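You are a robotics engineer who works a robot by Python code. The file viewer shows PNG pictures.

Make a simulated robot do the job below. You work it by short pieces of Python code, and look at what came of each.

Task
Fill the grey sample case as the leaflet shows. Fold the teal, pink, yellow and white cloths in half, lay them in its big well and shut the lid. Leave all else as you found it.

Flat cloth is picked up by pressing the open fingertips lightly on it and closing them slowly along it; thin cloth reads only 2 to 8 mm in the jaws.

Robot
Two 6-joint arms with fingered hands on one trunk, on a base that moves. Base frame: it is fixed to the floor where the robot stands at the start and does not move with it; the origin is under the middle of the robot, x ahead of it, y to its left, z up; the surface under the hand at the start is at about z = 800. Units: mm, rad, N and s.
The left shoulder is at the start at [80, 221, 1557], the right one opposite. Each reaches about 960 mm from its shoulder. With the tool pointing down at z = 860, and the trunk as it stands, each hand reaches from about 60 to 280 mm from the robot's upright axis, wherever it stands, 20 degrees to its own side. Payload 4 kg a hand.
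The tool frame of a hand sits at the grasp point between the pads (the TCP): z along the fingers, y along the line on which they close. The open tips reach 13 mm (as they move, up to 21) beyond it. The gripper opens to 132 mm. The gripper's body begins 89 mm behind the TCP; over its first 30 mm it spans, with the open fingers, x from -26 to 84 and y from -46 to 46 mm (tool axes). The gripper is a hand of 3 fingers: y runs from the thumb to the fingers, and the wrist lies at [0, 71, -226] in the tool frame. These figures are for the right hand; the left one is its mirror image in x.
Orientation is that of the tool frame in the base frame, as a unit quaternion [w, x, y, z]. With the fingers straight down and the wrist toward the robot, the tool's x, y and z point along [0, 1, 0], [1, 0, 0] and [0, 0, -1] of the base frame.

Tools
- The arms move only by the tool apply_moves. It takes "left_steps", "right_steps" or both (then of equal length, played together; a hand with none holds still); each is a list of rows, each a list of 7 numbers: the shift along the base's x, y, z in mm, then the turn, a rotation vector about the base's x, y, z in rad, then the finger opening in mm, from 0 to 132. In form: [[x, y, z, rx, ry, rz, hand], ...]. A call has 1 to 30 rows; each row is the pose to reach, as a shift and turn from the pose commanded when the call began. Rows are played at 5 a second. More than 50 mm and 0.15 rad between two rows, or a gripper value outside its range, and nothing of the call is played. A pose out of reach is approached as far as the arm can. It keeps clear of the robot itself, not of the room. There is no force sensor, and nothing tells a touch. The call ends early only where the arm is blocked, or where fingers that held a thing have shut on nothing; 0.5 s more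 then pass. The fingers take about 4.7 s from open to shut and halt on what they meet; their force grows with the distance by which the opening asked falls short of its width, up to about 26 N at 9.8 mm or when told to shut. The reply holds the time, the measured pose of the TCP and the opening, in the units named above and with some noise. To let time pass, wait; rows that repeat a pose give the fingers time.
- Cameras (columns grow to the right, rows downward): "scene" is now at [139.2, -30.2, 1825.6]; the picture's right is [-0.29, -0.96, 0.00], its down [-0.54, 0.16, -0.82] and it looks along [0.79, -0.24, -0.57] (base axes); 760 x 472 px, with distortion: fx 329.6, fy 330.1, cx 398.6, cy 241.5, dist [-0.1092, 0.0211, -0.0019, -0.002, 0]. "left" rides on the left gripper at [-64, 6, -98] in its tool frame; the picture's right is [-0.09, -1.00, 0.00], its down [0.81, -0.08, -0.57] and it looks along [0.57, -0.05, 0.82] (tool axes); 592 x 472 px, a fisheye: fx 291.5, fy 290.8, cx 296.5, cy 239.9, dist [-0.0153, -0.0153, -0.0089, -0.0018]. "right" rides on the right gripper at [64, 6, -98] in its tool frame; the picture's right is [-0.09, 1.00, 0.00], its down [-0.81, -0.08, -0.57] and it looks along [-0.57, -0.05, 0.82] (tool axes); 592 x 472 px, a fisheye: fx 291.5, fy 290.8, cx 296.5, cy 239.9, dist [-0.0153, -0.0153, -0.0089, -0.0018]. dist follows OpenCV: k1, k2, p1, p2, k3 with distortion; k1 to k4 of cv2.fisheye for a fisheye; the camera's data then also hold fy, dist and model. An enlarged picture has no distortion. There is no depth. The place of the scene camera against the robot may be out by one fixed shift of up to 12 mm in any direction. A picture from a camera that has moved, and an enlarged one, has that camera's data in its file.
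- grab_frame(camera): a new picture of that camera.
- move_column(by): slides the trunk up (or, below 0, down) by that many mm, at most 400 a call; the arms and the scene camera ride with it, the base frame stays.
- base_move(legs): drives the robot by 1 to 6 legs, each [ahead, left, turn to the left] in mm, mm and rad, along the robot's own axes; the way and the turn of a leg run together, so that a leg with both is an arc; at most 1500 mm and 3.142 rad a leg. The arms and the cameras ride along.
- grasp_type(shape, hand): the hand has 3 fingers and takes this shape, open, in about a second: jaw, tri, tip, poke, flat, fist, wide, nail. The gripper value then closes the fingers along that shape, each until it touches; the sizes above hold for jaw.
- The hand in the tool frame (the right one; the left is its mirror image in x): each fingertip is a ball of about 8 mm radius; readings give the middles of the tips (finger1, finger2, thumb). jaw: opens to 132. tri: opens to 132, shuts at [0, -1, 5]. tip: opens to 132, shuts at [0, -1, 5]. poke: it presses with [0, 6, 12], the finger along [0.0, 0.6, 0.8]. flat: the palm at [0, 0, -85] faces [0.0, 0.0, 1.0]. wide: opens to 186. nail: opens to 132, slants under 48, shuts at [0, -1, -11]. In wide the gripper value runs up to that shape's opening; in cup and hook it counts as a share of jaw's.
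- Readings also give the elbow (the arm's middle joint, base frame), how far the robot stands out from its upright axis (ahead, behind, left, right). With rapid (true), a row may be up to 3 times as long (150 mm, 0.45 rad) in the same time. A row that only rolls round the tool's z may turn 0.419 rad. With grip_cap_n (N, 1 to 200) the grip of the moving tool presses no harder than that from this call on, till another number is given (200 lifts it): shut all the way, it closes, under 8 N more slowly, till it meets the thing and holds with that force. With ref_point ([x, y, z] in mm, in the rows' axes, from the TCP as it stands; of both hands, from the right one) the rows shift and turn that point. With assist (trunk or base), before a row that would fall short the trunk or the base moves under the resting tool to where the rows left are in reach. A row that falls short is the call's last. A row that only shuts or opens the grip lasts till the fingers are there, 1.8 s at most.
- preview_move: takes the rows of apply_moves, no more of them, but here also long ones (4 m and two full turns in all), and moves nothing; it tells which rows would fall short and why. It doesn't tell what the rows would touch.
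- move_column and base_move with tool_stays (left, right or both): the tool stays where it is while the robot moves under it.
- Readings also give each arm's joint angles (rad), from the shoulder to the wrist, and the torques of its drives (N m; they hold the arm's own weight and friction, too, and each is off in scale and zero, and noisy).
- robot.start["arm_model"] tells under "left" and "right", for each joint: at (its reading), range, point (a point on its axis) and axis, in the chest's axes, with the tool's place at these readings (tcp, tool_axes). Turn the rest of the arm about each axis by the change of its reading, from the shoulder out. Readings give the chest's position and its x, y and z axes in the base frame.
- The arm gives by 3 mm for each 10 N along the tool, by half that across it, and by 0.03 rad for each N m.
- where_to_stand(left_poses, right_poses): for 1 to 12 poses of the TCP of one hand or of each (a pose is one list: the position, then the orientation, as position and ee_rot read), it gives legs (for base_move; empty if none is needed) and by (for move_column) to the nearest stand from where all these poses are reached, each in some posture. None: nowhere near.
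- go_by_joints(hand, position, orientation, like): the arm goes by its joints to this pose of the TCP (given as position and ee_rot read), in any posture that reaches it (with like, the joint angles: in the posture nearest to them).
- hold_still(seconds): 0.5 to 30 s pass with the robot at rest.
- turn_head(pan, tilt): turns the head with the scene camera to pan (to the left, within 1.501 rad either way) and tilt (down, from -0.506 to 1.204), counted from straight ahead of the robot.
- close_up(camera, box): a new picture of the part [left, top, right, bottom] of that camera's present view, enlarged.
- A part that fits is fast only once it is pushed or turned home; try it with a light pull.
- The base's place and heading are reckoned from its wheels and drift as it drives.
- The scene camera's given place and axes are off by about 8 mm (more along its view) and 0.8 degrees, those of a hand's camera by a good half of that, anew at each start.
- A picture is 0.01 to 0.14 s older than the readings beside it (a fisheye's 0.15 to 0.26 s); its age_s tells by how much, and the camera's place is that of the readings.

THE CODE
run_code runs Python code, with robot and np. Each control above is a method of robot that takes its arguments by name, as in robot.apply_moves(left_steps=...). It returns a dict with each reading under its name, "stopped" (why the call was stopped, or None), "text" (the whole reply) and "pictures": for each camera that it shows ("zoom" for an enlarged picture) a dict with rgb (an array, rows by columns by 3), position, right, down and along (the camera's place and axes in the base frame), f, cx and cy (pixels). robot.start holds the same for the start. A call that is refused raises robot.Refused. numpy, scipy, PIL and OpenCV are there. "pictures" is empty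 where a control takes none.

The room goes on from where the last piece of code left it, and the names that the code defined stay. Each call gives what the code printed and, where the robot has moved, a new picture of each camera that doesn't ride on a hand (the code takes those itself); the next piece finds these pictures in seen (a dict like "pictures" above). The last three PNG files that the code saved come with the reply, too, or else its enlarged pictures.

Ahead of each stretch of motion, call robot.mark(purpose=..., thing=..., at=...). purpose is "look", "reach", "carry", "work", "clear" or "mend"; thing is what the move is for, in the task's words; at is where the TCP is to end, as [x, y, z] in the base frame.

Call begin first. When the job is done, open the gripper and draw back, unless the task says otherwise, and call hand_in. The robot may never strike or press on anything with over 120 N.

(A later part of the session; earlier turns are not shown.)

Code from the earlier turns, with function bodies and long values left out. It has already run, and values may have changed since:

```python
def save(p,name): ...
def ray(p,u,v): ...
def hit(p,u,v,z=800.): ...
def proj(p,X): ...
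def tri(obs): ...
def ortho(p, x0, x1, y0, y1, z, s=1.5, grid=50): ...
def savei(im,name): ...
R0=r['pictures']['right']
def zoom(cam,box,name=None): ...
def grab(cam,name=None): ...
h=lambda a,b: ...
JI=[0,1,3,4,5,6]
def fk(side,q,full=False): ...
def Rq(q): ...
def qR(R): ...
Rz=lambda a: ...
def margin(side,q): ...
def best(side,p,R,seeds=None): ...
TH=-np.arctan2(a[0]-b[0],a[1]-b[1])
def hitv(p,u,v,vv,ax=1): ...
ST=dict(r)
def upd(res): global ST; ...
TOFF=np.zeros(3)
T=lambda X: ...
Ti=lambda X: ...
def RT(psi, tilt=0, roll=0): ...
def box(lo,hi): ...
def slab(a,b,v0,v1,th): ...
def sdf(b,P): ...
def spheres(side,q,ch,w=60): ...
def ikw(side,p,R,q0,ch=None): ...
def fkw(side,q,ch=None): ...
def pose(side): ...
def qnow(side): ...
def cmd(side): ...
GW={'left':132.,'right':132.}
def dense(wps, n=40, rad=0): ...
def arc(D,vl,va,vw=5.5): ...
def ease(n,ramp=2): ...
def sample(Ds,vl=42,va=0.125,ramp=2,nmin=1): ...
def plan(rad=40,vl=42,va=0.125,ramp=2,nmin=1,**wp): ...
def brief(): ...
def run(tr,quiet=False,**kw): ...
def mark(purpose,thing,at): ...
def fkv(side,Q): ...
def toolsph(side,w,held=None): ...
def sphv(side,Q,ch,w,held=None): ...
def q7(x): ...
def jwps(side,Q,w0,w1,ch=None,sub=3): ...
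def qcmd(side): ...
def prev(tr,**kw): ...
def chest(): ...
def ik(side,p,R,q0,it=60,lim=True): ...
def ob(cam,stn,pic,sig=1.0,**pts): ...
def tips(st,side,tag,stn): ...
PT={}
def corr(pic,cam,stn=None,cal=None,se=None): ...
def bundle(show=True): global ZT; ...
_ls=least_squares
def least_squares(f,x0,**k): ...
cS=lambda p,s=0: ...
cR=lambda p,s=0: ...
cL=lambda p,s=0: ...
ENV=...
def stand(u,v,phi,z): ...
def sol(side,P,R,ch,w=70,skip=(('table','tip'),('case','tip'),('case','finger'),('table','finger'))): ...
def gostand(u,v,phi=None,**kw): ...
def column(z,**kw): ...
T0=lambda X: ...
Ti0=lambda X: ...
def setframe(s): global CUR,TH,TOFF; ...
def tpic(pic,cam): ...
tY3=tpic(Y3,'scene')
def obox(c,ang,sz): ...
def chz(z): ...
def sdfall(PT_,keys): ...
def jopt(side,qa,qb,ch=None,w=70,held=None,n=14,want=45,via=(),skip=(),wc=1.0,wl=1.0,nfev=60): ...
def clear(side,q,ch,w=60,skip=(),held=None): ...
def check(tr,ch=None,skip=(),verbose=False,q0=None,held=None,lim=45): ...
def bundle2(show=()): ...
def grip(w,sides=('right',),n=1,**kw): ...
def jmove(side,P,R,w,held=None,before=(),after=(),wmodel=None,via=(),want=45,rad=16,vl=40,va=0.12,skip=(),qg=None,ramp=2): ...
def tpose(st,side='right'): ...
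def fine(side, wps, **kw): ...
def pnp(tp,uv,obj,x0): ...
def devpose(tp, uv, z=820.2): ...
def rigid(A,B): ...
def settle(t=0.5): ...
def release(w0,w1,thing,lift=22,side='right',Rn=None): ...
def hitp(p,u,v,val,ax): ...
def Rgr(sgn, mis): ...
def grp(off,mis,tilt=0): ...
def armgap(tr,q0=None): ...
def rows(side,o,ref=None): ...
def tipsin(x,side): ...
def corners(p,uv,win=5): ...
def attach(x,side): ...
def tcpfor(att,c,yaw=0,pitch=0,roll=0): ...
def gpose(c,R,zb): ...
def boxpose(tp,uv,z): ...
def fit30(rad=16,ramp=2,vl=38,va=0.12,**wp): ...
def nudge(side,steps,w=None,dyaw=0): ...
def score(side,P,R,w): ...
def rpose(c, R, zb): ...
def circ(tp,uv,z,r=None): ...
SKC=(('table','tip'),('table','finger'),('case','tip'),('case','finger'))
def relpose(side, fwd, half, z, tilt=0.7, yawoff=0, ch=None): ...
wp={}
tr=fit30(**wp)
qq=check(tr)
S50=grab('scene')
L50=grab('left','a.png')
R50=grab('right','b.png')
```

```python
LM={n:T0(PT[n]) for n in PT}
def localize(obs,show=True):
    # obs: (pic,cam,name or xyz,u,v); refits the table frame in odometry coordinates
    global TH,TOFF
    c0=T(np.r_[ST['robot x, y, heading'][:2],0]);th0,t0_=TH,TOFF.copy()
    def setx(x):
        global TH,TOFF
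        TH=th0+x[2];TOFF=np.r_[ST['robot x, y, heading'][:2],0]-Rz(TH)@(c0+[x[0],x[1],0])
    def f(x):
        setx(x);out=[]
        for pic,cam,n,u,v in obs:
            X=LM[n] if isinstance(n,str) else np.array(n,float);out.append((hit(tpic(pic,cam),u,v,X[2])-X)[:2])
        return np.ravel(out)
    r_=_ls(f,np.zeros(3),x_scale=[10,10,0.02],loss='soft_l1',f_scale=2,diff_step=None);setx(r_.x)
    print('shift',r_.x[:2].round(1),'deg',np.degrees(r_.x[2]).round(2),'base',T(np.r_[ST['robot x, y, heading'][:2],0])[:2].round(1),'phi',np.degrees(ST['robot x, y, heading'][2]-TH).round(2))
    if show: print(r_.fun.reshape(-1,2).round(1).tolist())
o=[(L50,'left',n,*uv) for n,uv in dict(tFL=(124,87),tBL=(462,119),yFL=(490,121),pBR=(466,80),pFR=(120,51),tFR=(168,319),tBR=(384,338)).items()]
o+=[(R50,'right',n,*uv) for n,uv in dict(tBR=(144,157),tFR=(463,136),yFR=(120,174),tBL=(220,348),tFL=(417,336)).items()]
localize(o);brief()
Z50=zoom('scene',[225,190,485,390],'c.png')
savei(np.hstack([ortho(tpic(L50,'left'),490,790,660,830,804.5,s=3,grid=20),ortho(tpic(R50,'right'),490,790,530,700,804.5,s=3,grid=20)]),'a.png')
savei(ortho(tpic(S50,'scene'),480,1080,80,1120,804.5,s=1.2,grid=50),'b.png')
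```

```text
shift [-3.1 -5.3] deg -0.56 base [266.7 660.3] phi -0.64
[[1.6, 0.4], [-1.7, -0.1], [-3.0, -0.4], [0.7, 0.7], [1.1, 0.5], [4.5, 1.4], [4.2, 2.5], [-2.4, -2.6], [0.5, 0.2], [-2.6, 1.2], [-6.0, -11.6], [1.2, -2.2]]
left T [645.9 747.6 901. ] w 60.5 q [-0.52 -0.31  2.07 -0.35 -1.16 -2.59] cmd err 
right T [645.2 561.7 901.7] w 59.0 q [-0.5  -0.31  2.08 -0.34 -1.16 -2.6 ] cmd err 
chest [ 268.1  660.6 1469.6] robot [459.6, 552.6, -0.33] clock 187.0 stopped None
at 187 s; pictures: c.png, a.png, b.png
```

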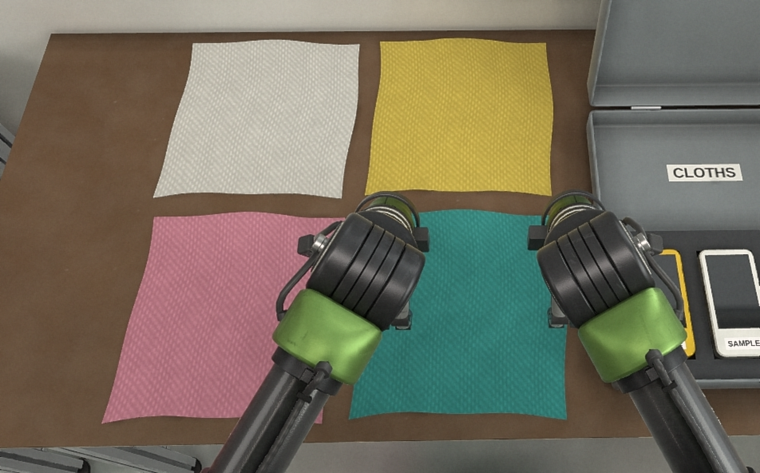

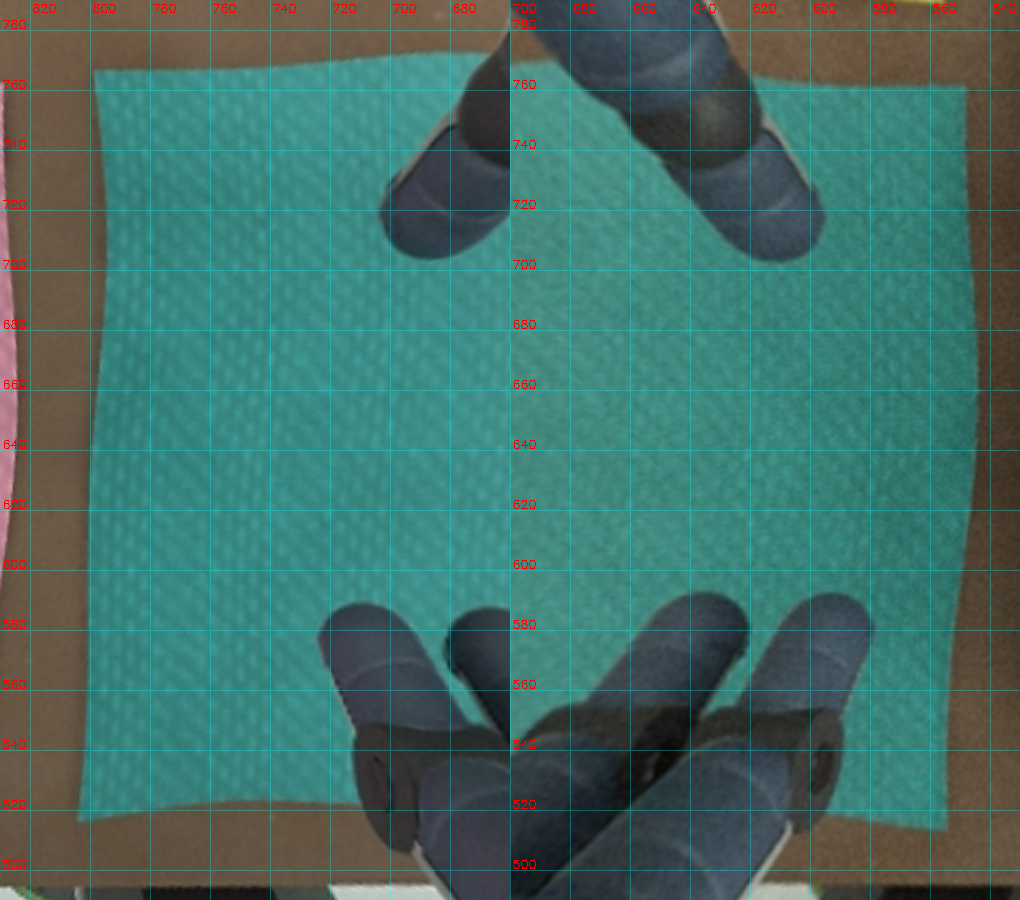

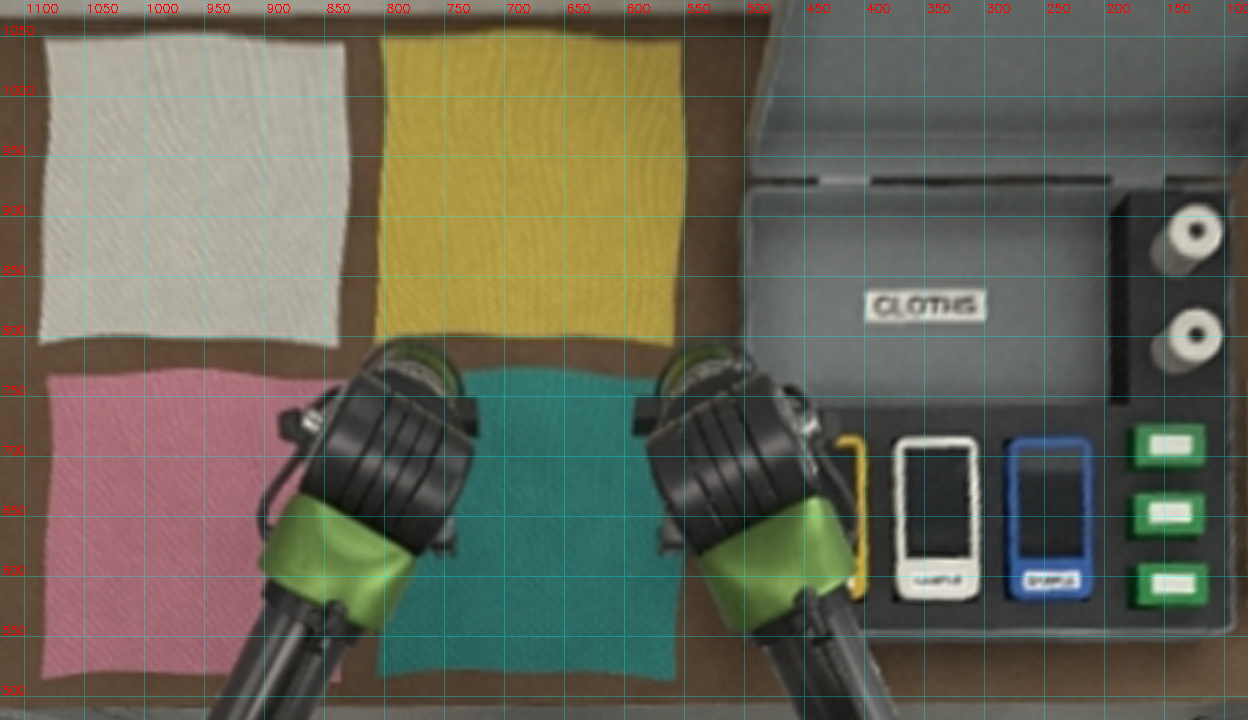

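```python
def two(PL,PR,psi,tilt,w):
    return dict(left=(Ti(PL),RT(psi,tilt),w),right=(Ti(PR),RT(psi,tilt),w))
def plan2(seq,**k):
    return plan(left=[s['left'] for s in seq],right=[s['right'] for s in seq],**k)
ENV['lid']=slab([948,850],[1000,1192],108,503,6)
ENV['lidL']=slab([925,850],[977,1196],499,503,50);ENV['lidR']=slab([925,850],[977,1196],108,112,50);ENV['lidT']=slab([951,1198],[1003,1191],108,503,6)
mL,mR=np.array([644.5,766.]),np.array([638.7,579.]);psi=180-np.degrees(np.arctan2(mL[0]-mR[0],mL[1]-mR[1]))
tr=plan2([two((*mL,840),(*mR,840),psi,-0.7,60),two((*mL,822),(*mR,822),psi,-0.7,60)],rad=20,vl=20,ramp=2)
for z in(818,815.5):
    t=two((*mL,z),(*mR,z),psi,-0.7,60)
    for s in tr: tr[s].append(t[s])
check(tr);armgap(tr);prev(tr)
print([(Rz(-TH)@RT(psi,-0.7)@np.array(t))[2].round(1) for t in ST['right_fingertips']],[(Rz(-TH)@RT(psi,0.7)@np.array(t))[2].round(1) for t in ST['right_fingertips']],ST['right_fingertips'],ST['left_fingertips'])
```

```text
left 9 rows; ikerr 0.000 margin 0.41 maxdq 0.06 q [-0.46 -0.34  1.84 -0.37 -0.87 -2.56] {'table': (0, 'tip', 8)}
right 9 rows; ikerr 0.000 margin 0.42 maxdq 0.05 q [-0.59 -0.31  1.81 -0.47 -0.95 -2.37] {'table': (0, 'tip', 8)}
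arm gap (57, 0, 'wrist', 'wrist')
every row is in reach
left fingertips at the last pose, as now bent (base frame): [[821.0, 559.0, 810.0], [812.0, 536.0, 810.0], [889.0, 521.0, 812.0]]
right fingertips at the last pose, as now bent (base frame): [[749.0, 360.0, 810.0], [756.0, 383.0, 810.0], [823.0, 345.0, 812.0]]
[np.float64(-5.3), np.float64(-5.2), np.float64(-4.0)] [np.float64(-4.3), np.float64(-4.2), np.float64(-5.0)] [[12.0, 36.9, 4.8], [-11.7, 38.4, 4.7], [-0.5, -37.7, 4.5]] [[-11.2, 37.5, 5.2], [11.8, 37.9, 4.3], [0.4, -39.0, 3.9]]
at 187 s; pictures: scene
```

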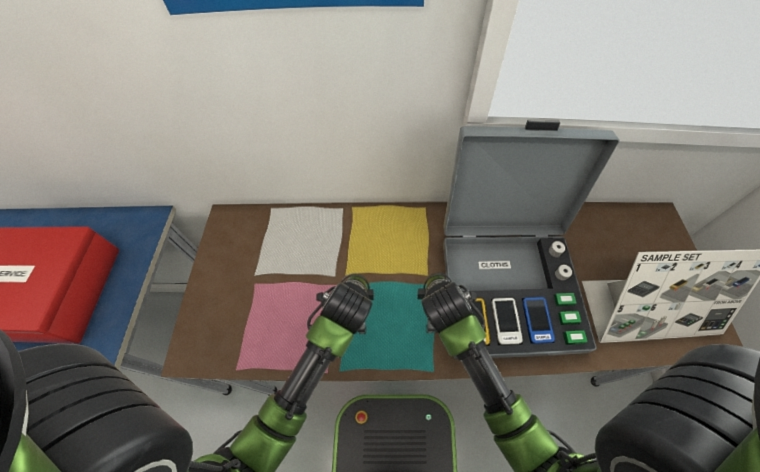

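```python
tr=plan2([two((*mL,840),(*mR,840),psi,0.5,60),two((*mL,822),(*mR,822),psi,0.5,60)],rad=20,vl=20,ramp=2)
for z in(818,815.5):
    t=two((*mL,z),(*mR,z),psi,0.5,60)
    for s in tr: tr[s].append(t[s])
mark('reach','teal cloth',Ti([*mR,815.5]))
run(tr,grip_cap_n=200)
print(ST['left_fingertips'],ST['right_fingertips'],ST['left_joint torques'],ST['right_joint torques'])
a=grab('left','a.png');b=grab('right','b.png')
```

```text
left T [644.4 765.9 815.4] w 60.5 q [-0.45 -0.33  1.84 -0.35 -0.89 -2.57] cmd err [-0.1 -0.1 -0.1]
right T [638.8 578.9 815.6] w 59.0 q [-0.58 -0.3   1.81 -0.45 -0.96 -2.4 ] cmd err [ 0.1 -0.1  0.1]
chest [ 268.1  660.7 1469.6] robot [459.6, 552.6, -0.33] clock 189.2 stopped None
[[-11.2, 37.5, 5.2], [11.8, 37.9, 4.3], [0.3, -38.7, 4.2]] [[12.0, 36.9, 4.8], [-11.7, 38.4, 4.7], [-0.5, -37.7, 4.5]] [-0.29, 4.46, 2.47, 7.7, -0.36, 0.67, -0.05] [0.42, 3.14, 0.8, 9.16, -0.43, 0.23, -0.5]
at 189 s; pictures: scene, a.png, b.png
```

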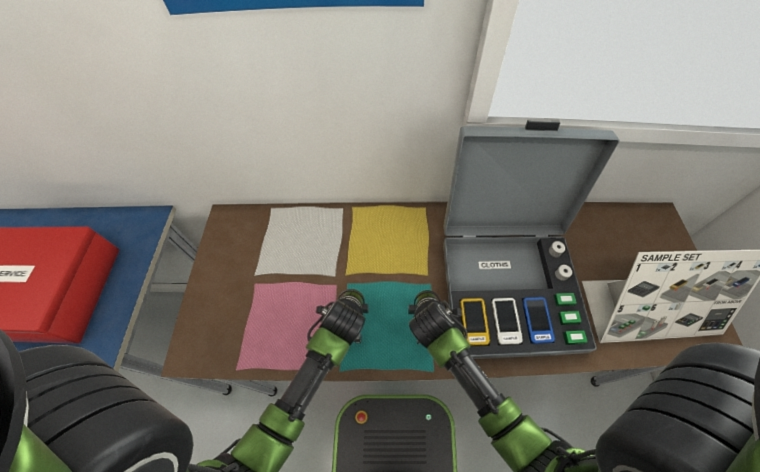

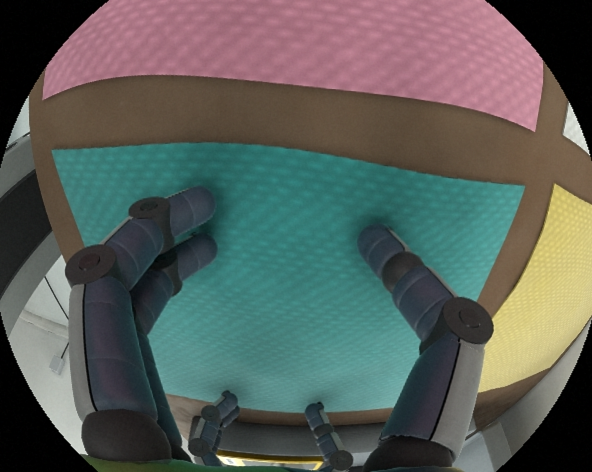

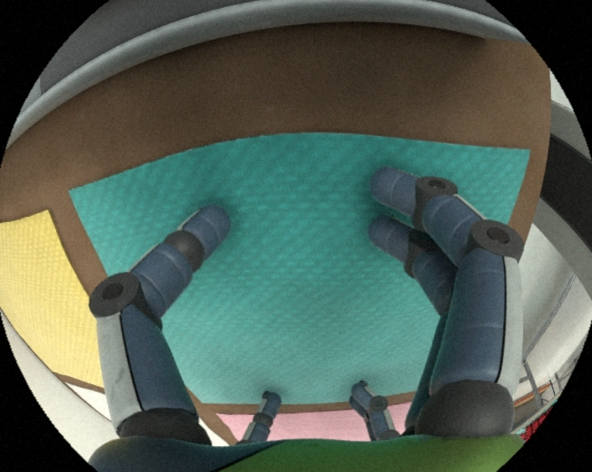

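```python
t=two((*mL,813),(*mR,813),psi,0.5,60)
run({s:[t[s]] for s in t})
print(ST['left_fingertips'],ST['right_fingertips'],ST['left_joint torques'],ST['right_joint torques'])
a=zoom('left',[150,150,440,440],'a.png');b=zoom('right',[150,150,440,440],'b.png')
```

```text
left T [644.9 765.8 815. ] w 60.5 q [-0.45 -0.33  1.83 -0.36 -0.89 -2.57] cmd err [ 0.4 -0.2  2. ]
right T [638.4 578.9 814.5] w 59.0 q [-0.58 -0.3   1.8  -0.45 -0.96 -2.39] cmd err [-0.3 -0.1  1.5]
chest [ 267.5  660.7 1469.8] robot [459.6, 552.6, -0.33] clock 189.7 stopped None
[[-11.2, 37.5, 5.2], [12.0, 39.4, 5.3], [0.7, -39.2, 3.6]] [[12.0, 36.9, 4.8], [-11.7, 38.4, 4.7], [-0.5, -37.7, 4.5]] [-0.32, 3.74, 2.45, 6.17, -0.11, 0.59, 0.02] [-0.45, 2.8, 0.85, 7.59, -0.07, 0.15, -0.45]
at 190 s; pictures: scene, a.png, b.png
```

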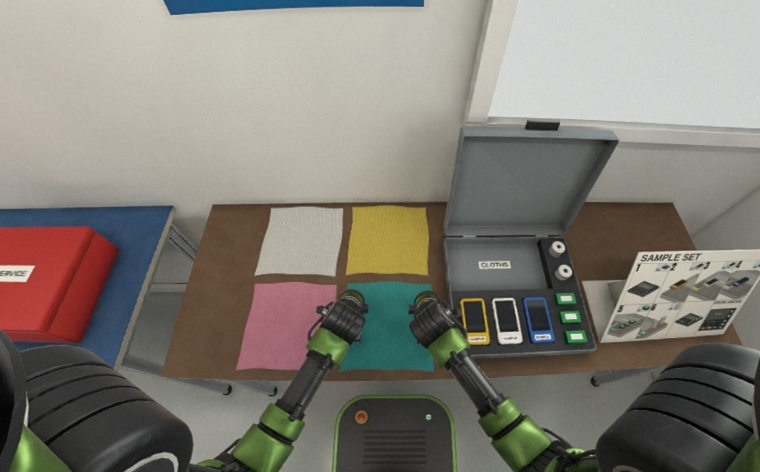

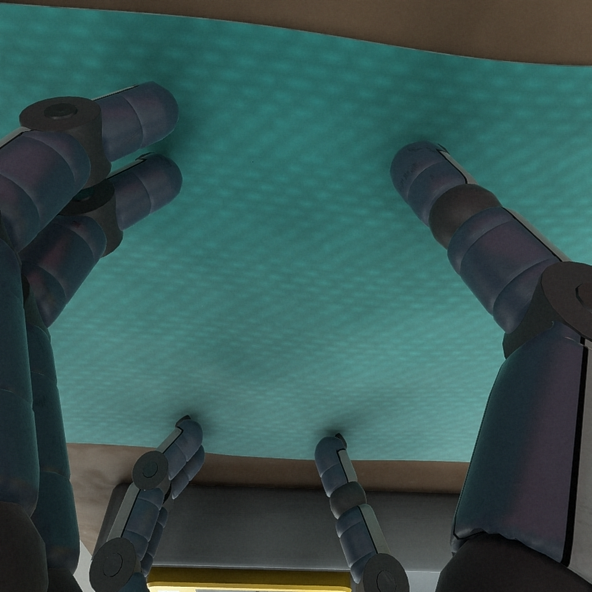

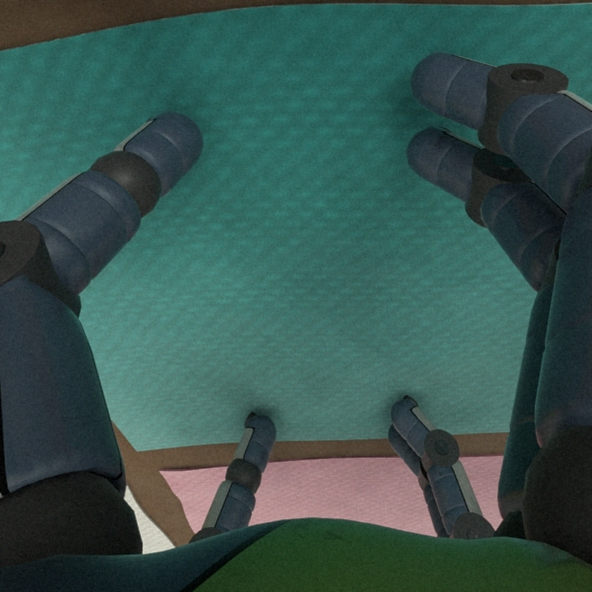

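```python
def closeto(ws):
    tr={s:[(cmd(s)[0],cmd(s)[1],w) for w in ws] for s in('left','right')};run(tr)
def clothview(u0,u1,vL,vR,name='a.png',z=803.5):
    L=grab('left');R=grab('right')
    savei(np.hstack([ortho(tpic(L,'left'),u0,u1,vL-100,vL+60,z,s=3,grid=20),ortho(tpic(R,'right'),u0,u1,vR-60,vR+100,z,s=3,grid=20)]),name);return L,R
mark('work','teal cloth',Ti([*mR,813]))
closeto([56,52,48,44,40,36,36])
L,R=clothview(490,790,766,579);save(L,'b.png');save(R,'c.png')
```

```text
STOPPED clock: 192.9
left_position: [851.7, 534.0, 815.7]
left_ee_rot: [0.0, -0.572, 0.82, 0.003]
left_width: 44.6
left_shape: jaw
left_fingertips: [[-12.6, 32.6, 6.2], [11.7, 32.0, 5.8], [-1.0, -32.1, 3.6]]
left_joint angles: [-0.454, -0.332, 0.0, 1.834, -0.354, -0.89, -2.574]
left_joint torques: [0.34, 2.45, 2.89, 7.49, -0.36, 0.54, -0.03]
left_elbow: [546.0, 797.0, 1103.0]
right_position: [787.4, 359.0, 814.8]
right_ee_rot: [-0.002, -0.575, 0.818, 0.002]
right_width: 42.5
right_shape: jaw
right_fingertips: [[11.9, 29.8, 5.4], [-12.4, 29.6, 5.7], [-0.2, -30.0, 4.0]]
right_joint angles: [-0.576, -0.297, 0.0, 1.805, -0.452, -0.958, -2.391]
right_joint torques: [0.03, 1.96, 0.33, 7.53, -0.22, -0.02, -0.53]
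right_elbow: [393.0, 300.0, 1100.0]
left joints allow a turn about the tool's z of: [0.175, -1.745]
right joints allow a turn about the tool's z of: [1.745, -0.349]
trunk travel left (down, up): [-722.0, 118.0]
robot x, y, heading: [459.7, 552.5, -0.33]
stands out: [450.0, 290.0, 330.0, 330.0]
chest position: [460.3, 552.8, 1469.5]
chest axes: [[0.9461, -0.3239, -0.0003], [0.3239, 0.9461, -0.0001], [0.0003, 0.0, 1.0]]
head pan, tilt: [0.002, 1.052]
stopped in row 4 (left hand): the held thing left the tool; the commanded pose is now the measured one
left T [644.8 765.6 815.7] w 44.6 q [-0.45 -0.33  1.83 -0.35 -0.89 -2.57] cmd err 
right T [638.6 579.2 814.8] w 42.5 q [-0.58 -0.3   1.8  -0.45 -0.96 -2.39] cmd err 
chest [ 267.3  660.7 1469.5] robot [459.7, 552.5, -0.33] clock 192.9 stopped stopped in row 4 (left hand): the held thing left the tool; the commanded pose is now the measured one
at 193 s; pictures: scene, a.png, b.png, c.png
```

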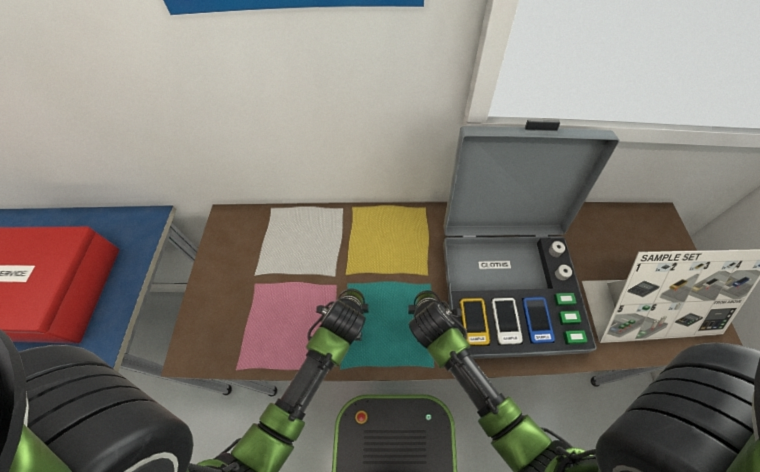

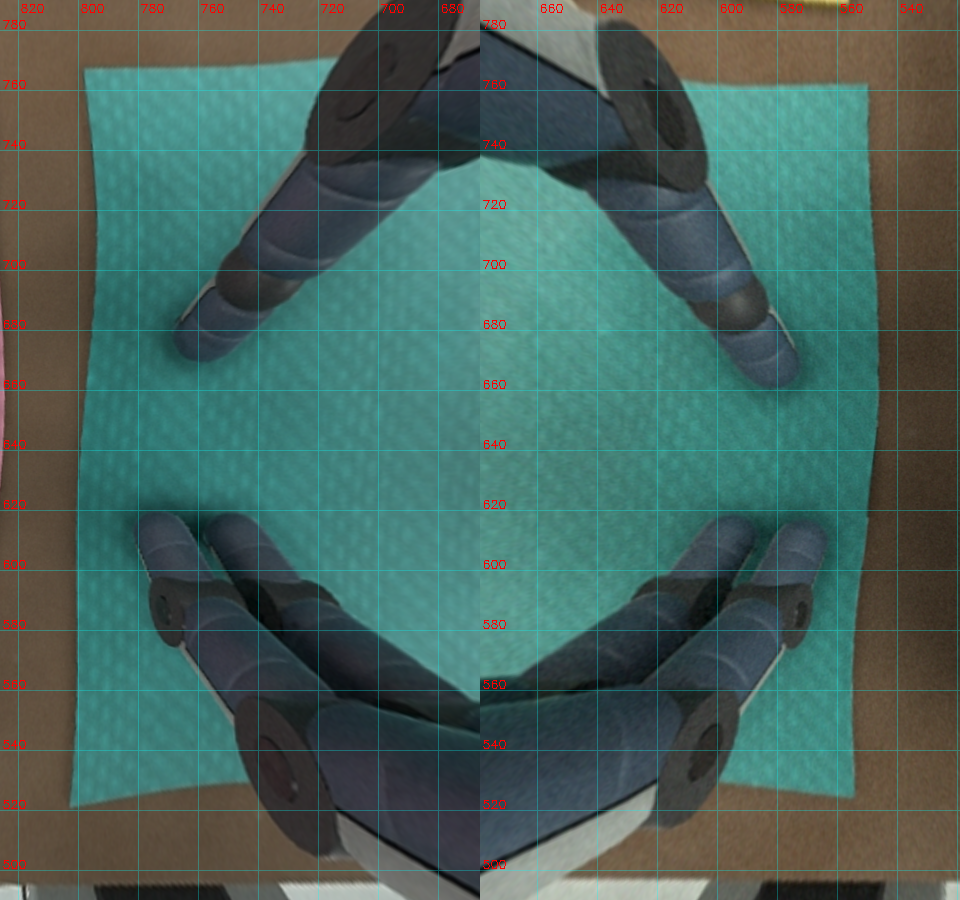

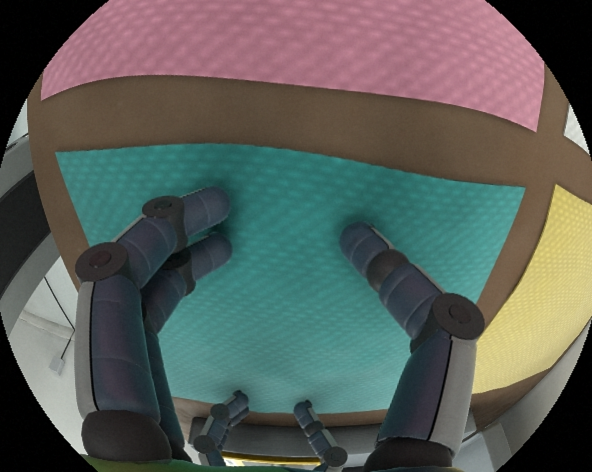

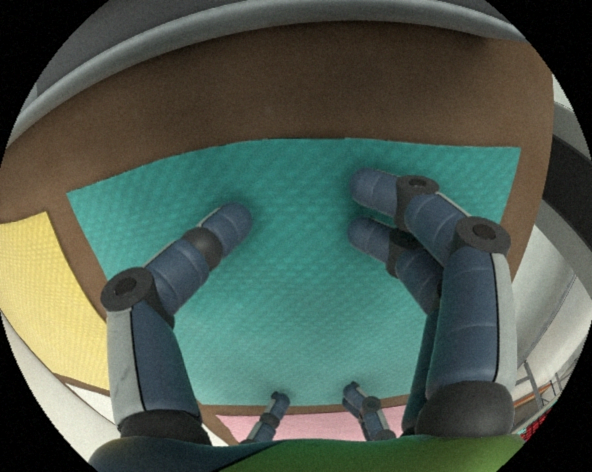

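```python
GW['left']=44.;GW['right']=44.
def pz(zL,zR,tL,tR,w,du=0):
    return {'left':[(Ti([mL[0]+du,mL[1],zL]),RT(psi,tL),w)],'right':[(Ti([mR[0]+du,mR[1],zR]),RT(psi,tR),w)]}
def cat(*ts): return {s:sum([t[s] for t in ts],[]) for s in ts[0]}
tr=cat(pz(812,811.5,2.6,2.2,44),pz(811.3,810.8,2.8,2.4,39),pz(811.2,810.7,3.1,2.7,34),pz(811.1,810.6,3.4,3.0,29),pz(811,810.5,3.7,3.3,24))
run(tr);print(ST['left_fingertips'],ST['right_fingertips'])
L,R=clothview(490,790,766,579);save(L,'b.png');save(R,'c.png')
```

```text
left T [642.9 766.1 814.3] w 21.2 q [-0.43 -0.3   1.82 -0.3  -0.94 -2.62] cmd err [-1.6  0.1  3.3]
right T [639.8 579.3 815.9] w 45.0 q [-0.56 -0.28  1.8  -0.41 -0.98 -2.43] cmd err [1.1 0.3 5.4]
chest [ 265.1  660.8 1469.8] robot [459.6, 552.6, -0.33] clock 194.7 stopped None
[[-12.3, 19.2, 5.4], [11.9, 20.6, 5.8], [-0.6, -15.1, 2.3]] [[11.5, 31.5, 4.9], [-12.3, 29.9, 5.1], [-0.1, -32.3, 4.3]]
at 195 s; pictures: scene, a.png, b.png, c.png
```

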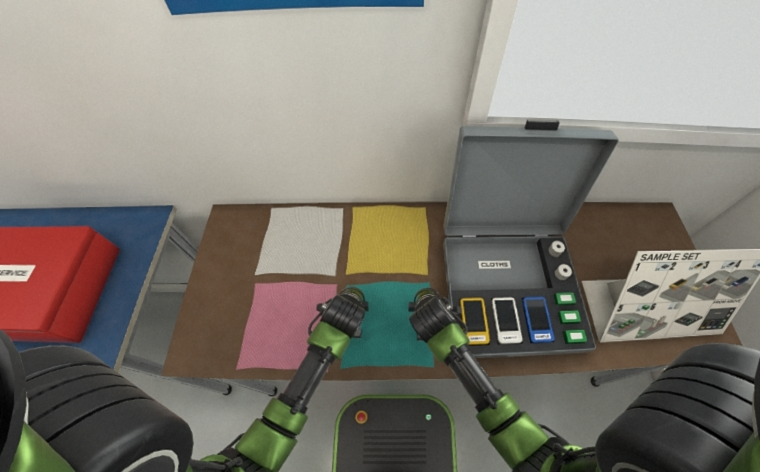

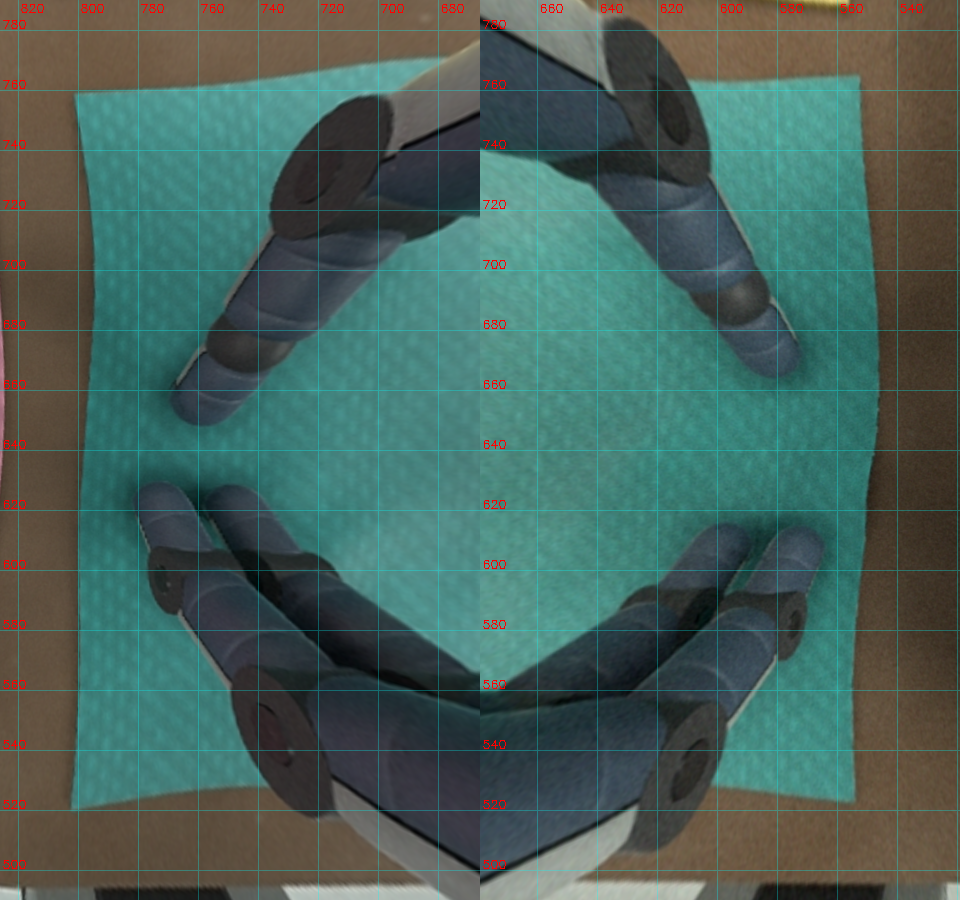

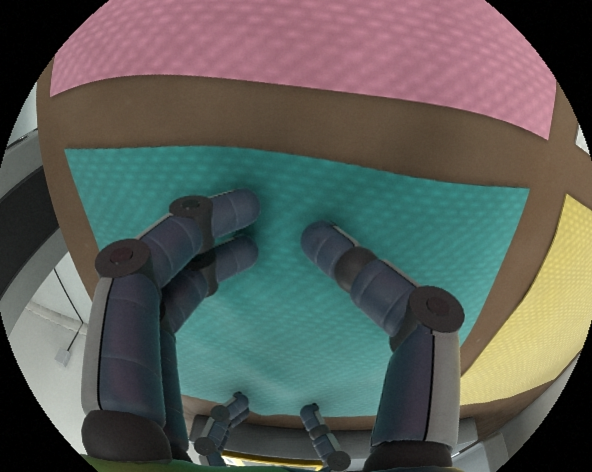

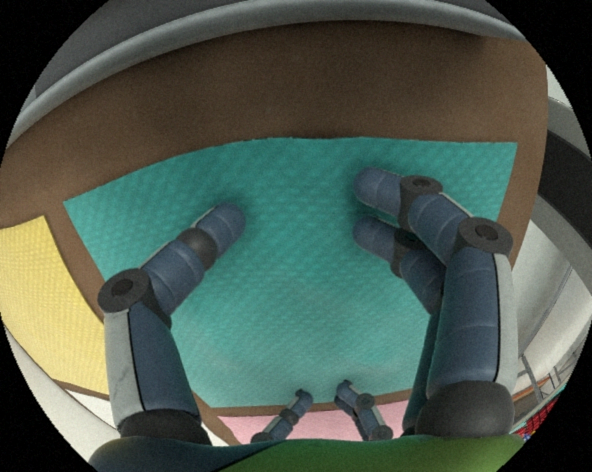

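```python
a=zoom('left',[170,120,420,440],'a.png');b=zoom('right',[170,120,420,440],'b.png');c=zoom('scene',[325,270,455,380],'c.png')
print(ST['left_joint torques'],ST['right_joint torques'])
```

```text
[-0.21, 4.57, 2.49, 5.46, -0.35, 0.93, 0.11] [-0.73, -1.52, 0.55, 3.12, 0.48, -1.12, -0.5]
at 198 s; pictures: a.png, b.png, c.png
```

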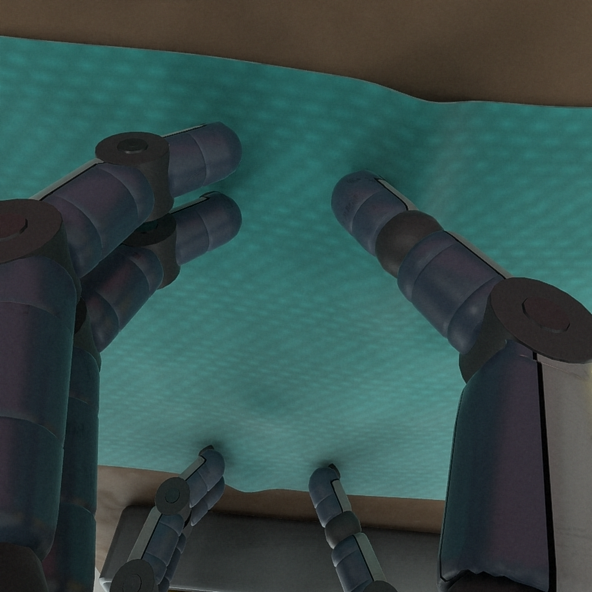

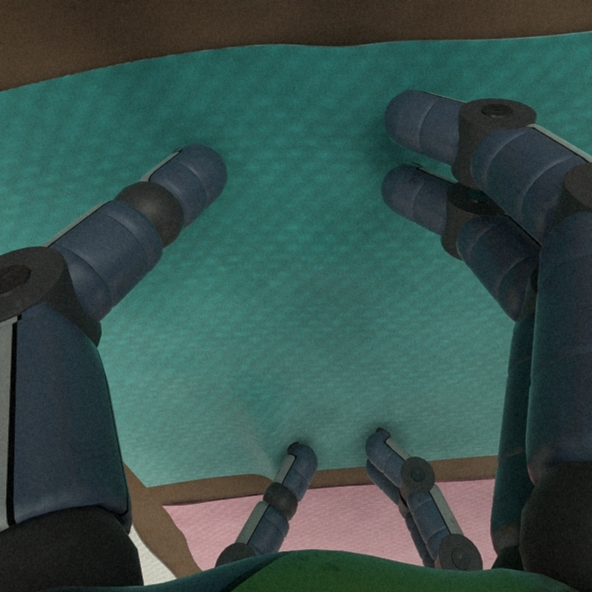

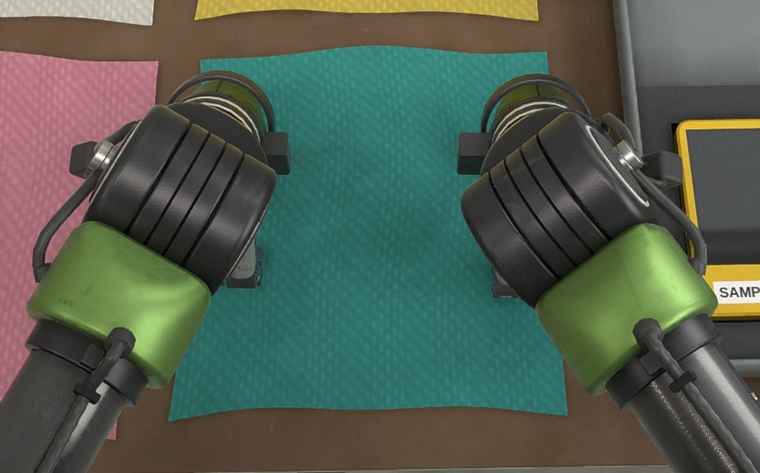

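```python
def tl(w,d=1.5): return min(2.4,np.degrees(d/(w+17)))
mark('mend','teal cloth',Ti([*mR,813.3]))
tr=cat(pz(819,819,2.5,2.5,26),pz(823,823,2,2,40))
tr['right']=[(a,b,46) for a,b,c in tr['right']]
tr=cat(tr,*[pz(824,824,1.5,1.5,w) for w in(50,60,70,80,90,100,110)],*[pz(823.5-0.5*i,823.5-0.5*i,0.8,0.8,116) for i in range(8)],pz(817,817,tl(116),tl(116),116),pz(813.6,813.2,tl(116),tl(116),116))
run(tr,grip_cap_n=200);print(ST['left_fingertips'],ST['right_fingertips'])
L,R=clothview(490,790,766,579);save(L,'b.png');save(R,'c.png')
```

```text
left T [644.8 766.3 814.2] w 114.5 q [-0.45 -0.33  1.83 -0.35 -0.89 -2.58] cmd err [0.3 0.3 0.6]
right T [638.3 578.9 814.1] w 117.4 q [-0.58 -0.29  1.8  -0.46 -0.96 -2.38] cmd err [-0.4 -0.1  0.9]
chest [ 266.7  660.5 1469.8] robot [459.6, 552.6, -0.33] clock 204.1 stopped None
[[-11.4, 66.5, 5.0], [10.7, 66.0, 4.5], [0.4, -66.8, 5.0]] [[11.5, 65.1, 4.6], [-11.5, 66.0, 5.2], [0.2, -68.0, 3.2]]
at 204 s; pictures: scene, a.png, b.png, c.png
```

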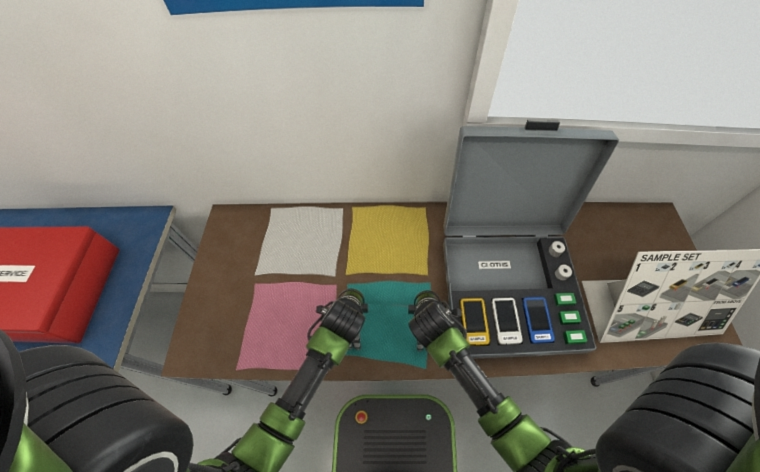

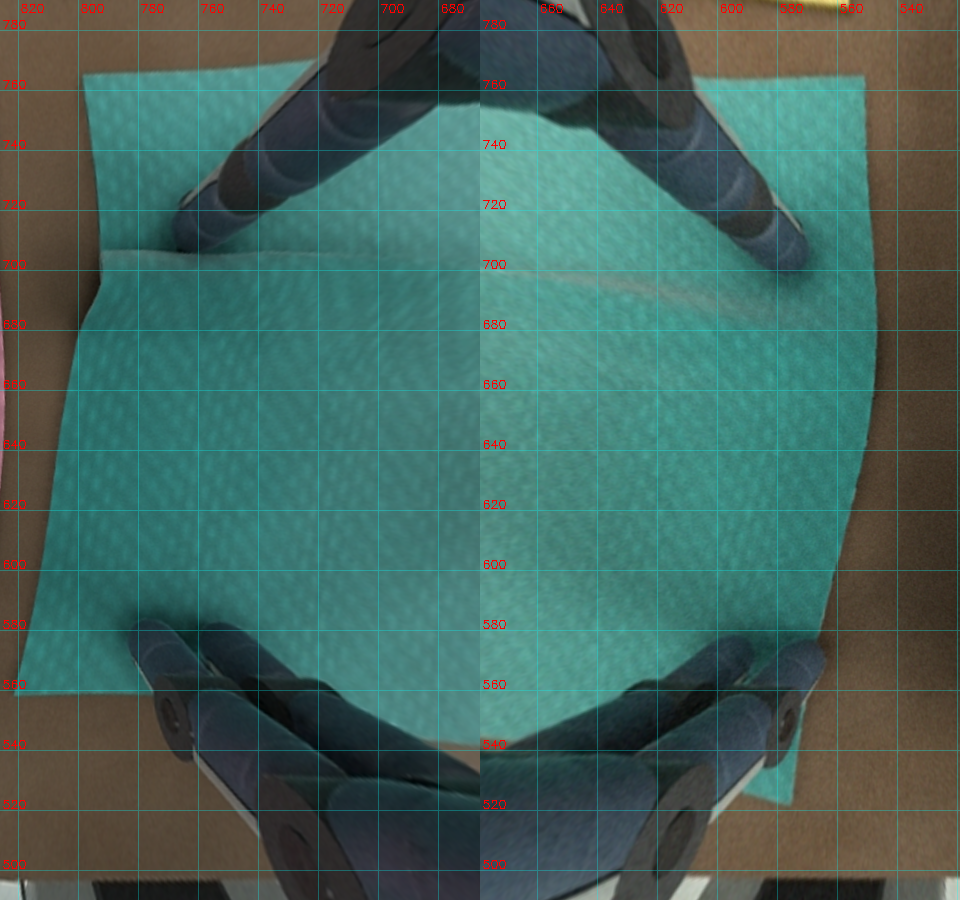

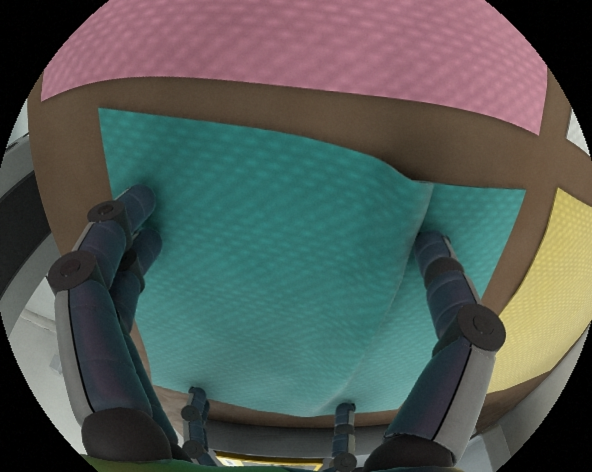

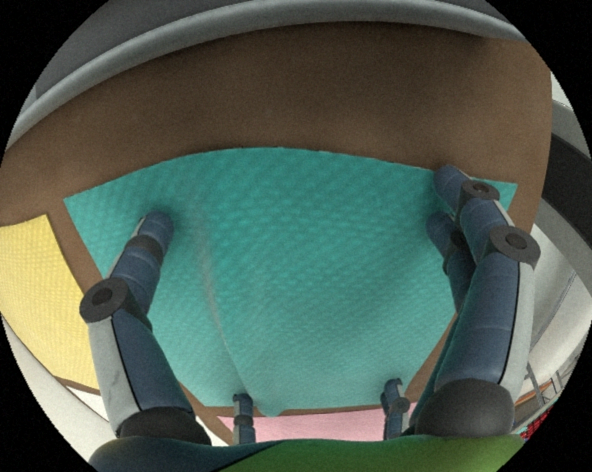

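```python
a=zoom('left',[330,130,500,300],'a.png');b=zoom('right',[200,340,330,440],'b.png');c=zoom('scene',[325,270,455,380],'c.png')
```

```text
at 204 s; pictures: a.png, b.png, c.png
```

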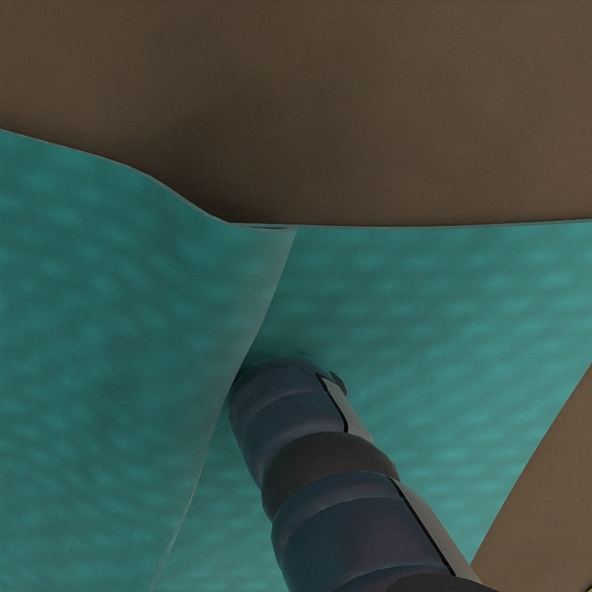

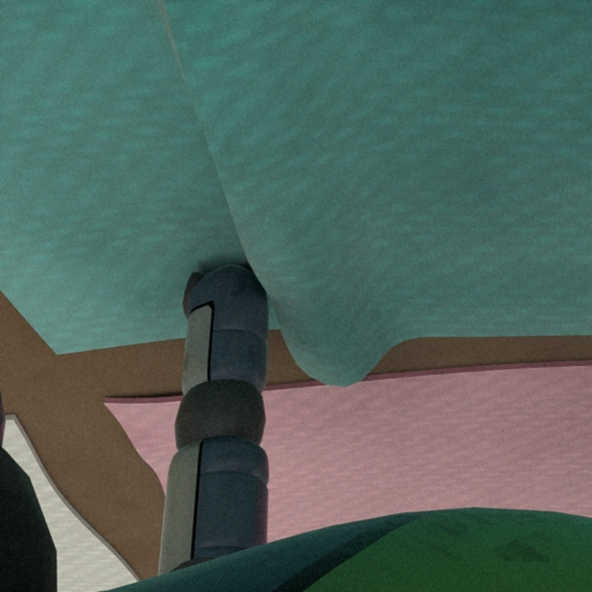

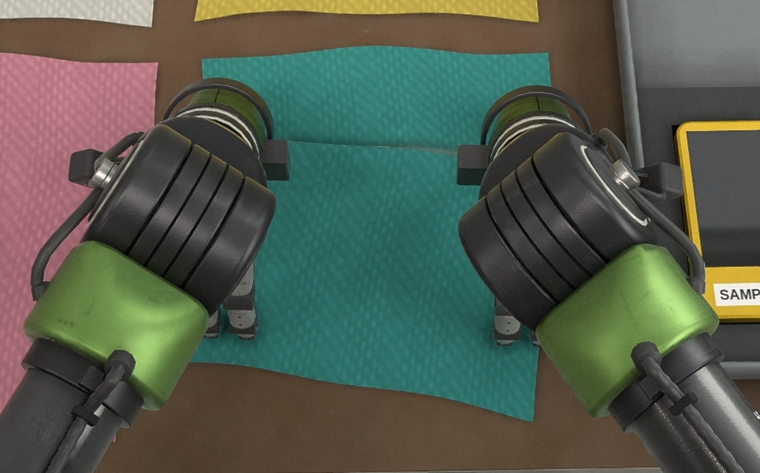

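```python
HP={'left':[662.3,770,171.2],'right':[645.5,591,172.7]}
def hp(z,w,tilt=None,d=(0,0)):
    out={}
    for i,s in enumerate(('left','right')):
        zz=z[i] if np.ndim(z) else z;ww=w[i] if np.ndim(w) else w;u,v,ps=HP[s]
        out[s]=[(Ti([u+d[0],v+d[1],zz]),RT(ps,tl(ww) if tilt is None else tilt),float(ww))]
    return out
up=cat(pz(820,820,0.7,0.7,116),pz(828,828,0.7,0.7,116))
mid={s:[((up[s][-1][0]+hp(828,116)[s][0][0])/2,RT((psi+HP[s][2])/2,0.7),w)] for s,w in(('left',111),('right',121))}
tr=cat(up,mid,hp(828,(106,126)),hp(824,(102,126)))
check(tr);armgap(tr)
run(tr)
L,R=clothview(490,790,770,591);save(L,'b.png');save(R,'c.png')
```

```text
left 5 rows; ikerr 0.000 margin 0.16 maxdq 0.12 q [-0.38 -0.3   1.84 -0.19 -0.88 -2.84] {'table': (3, 'tip', 0)}
right 5 rows; ikerr 0.000 margin 0.58 maxdq 0.07 q [-0.61 -0.25  1.8  -0.51 -1.06 -2.27] {'table': (3, 'tip', 0)}
arm gap (53, 3, 'wrist', 'wrist')
left T [662.6 770.4 823.1] w 96.1 q [-0.38 -0.3   1.84 -0.19 -0.87 -2.84] cmd err [ 0.3  0.4 -0.9]
right T [645.  590.7 822.3] w 126.0 q [-0.61 -0.25  1.8  -0.51 -1.06 -2.27] cmd err [-0.5 -0.3 -1.7]
chest [ 268.   660.6 1469.6] robot [459.6, 552.6, -0.33] clock 205.7 stopped None
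at 206 s; pictures: scene, a.png, b.png, c.png
```

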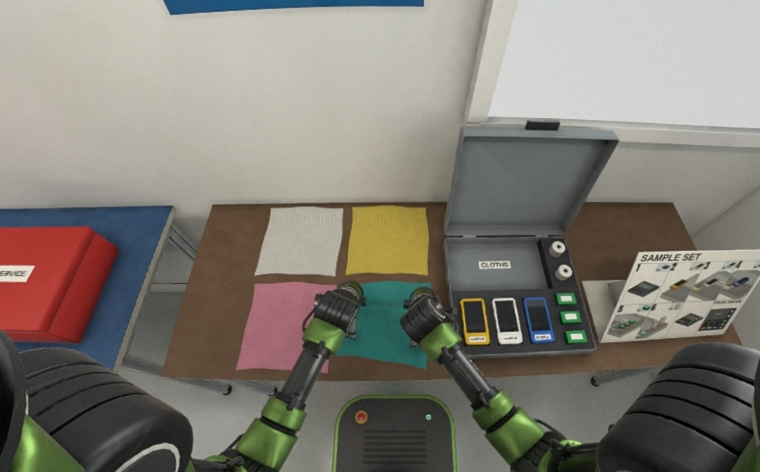

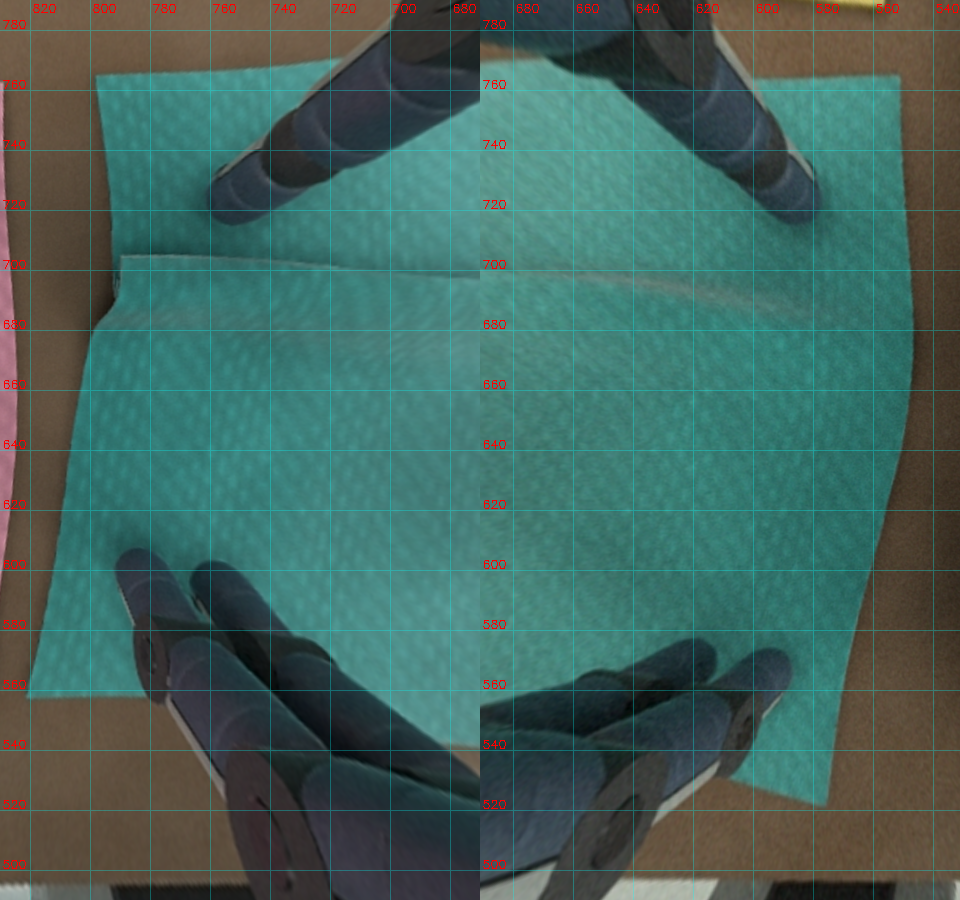

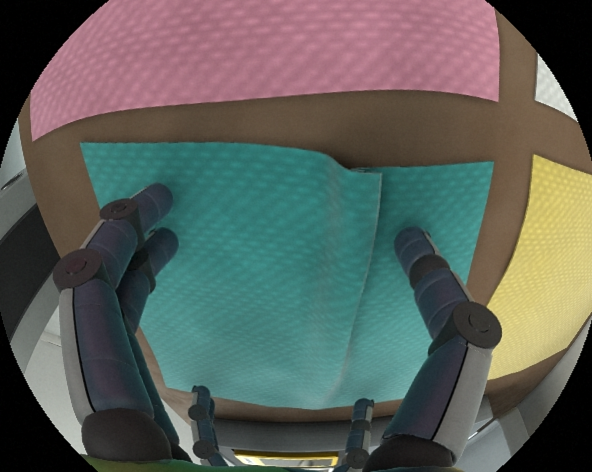

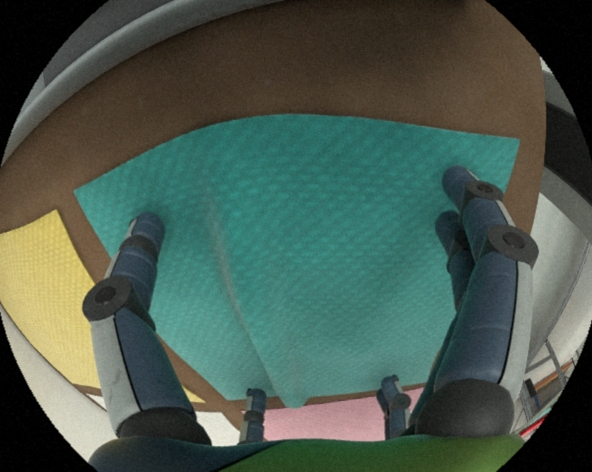

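```python
th=np.array([718.1,761.4])
def spread(w,ps,z,du=0):
    c=th+(w/2+8.5)*np.array([np.cos(np.radians(ps)),np.sin(np.radians(ps))])+[du,0];return (Ti([*c,z]),RT(ps,tl(w,1.0)),float(w))
o=[spread(96,171.2,817),spread(96,171.2,813.2),spread(96,171.2,813.2)]
o+=[spread(w,171.2+(w-96)/36*7,813.2) for w in np.arange(100.5,132.1,4.5)]
o+=[spread(132,178.4,813.2,-3),spread(132,178.6,813.2,-6)]
mark('mend','teal cloth',o[-1][0])
run({'left':o});print(ST['left_fingertips'])
L,R=clothview(490,790,770,591);save(L,'b.png');c=zoom('scene',[325,270,455,380],'c.png')
```

```text
left T [639.1 763.5 813.9] w 131.4 q [-0.47 -0.34  1.84 -0.37 -0.89 -2.54] cmd err [1.5 0.2 0.7]
right T [645.  590.8 822.3] w 126.0 q [-0.61 -0.25  1.8  -0.51 -1.06 -2.27] cmd err [-0.5 -0.2 -1.7]
chest [ 268.   660.8 1469.6] robot [459.6, 552.6, -0.33] clock 208.8 stopped None
[[-12.1, 73.9, 5.0], [11.9, 74.0, 5.0], [0.3, -76.3, 4.9]]
at 209 s; pictures: scene, a.png, b.png, c.png
```

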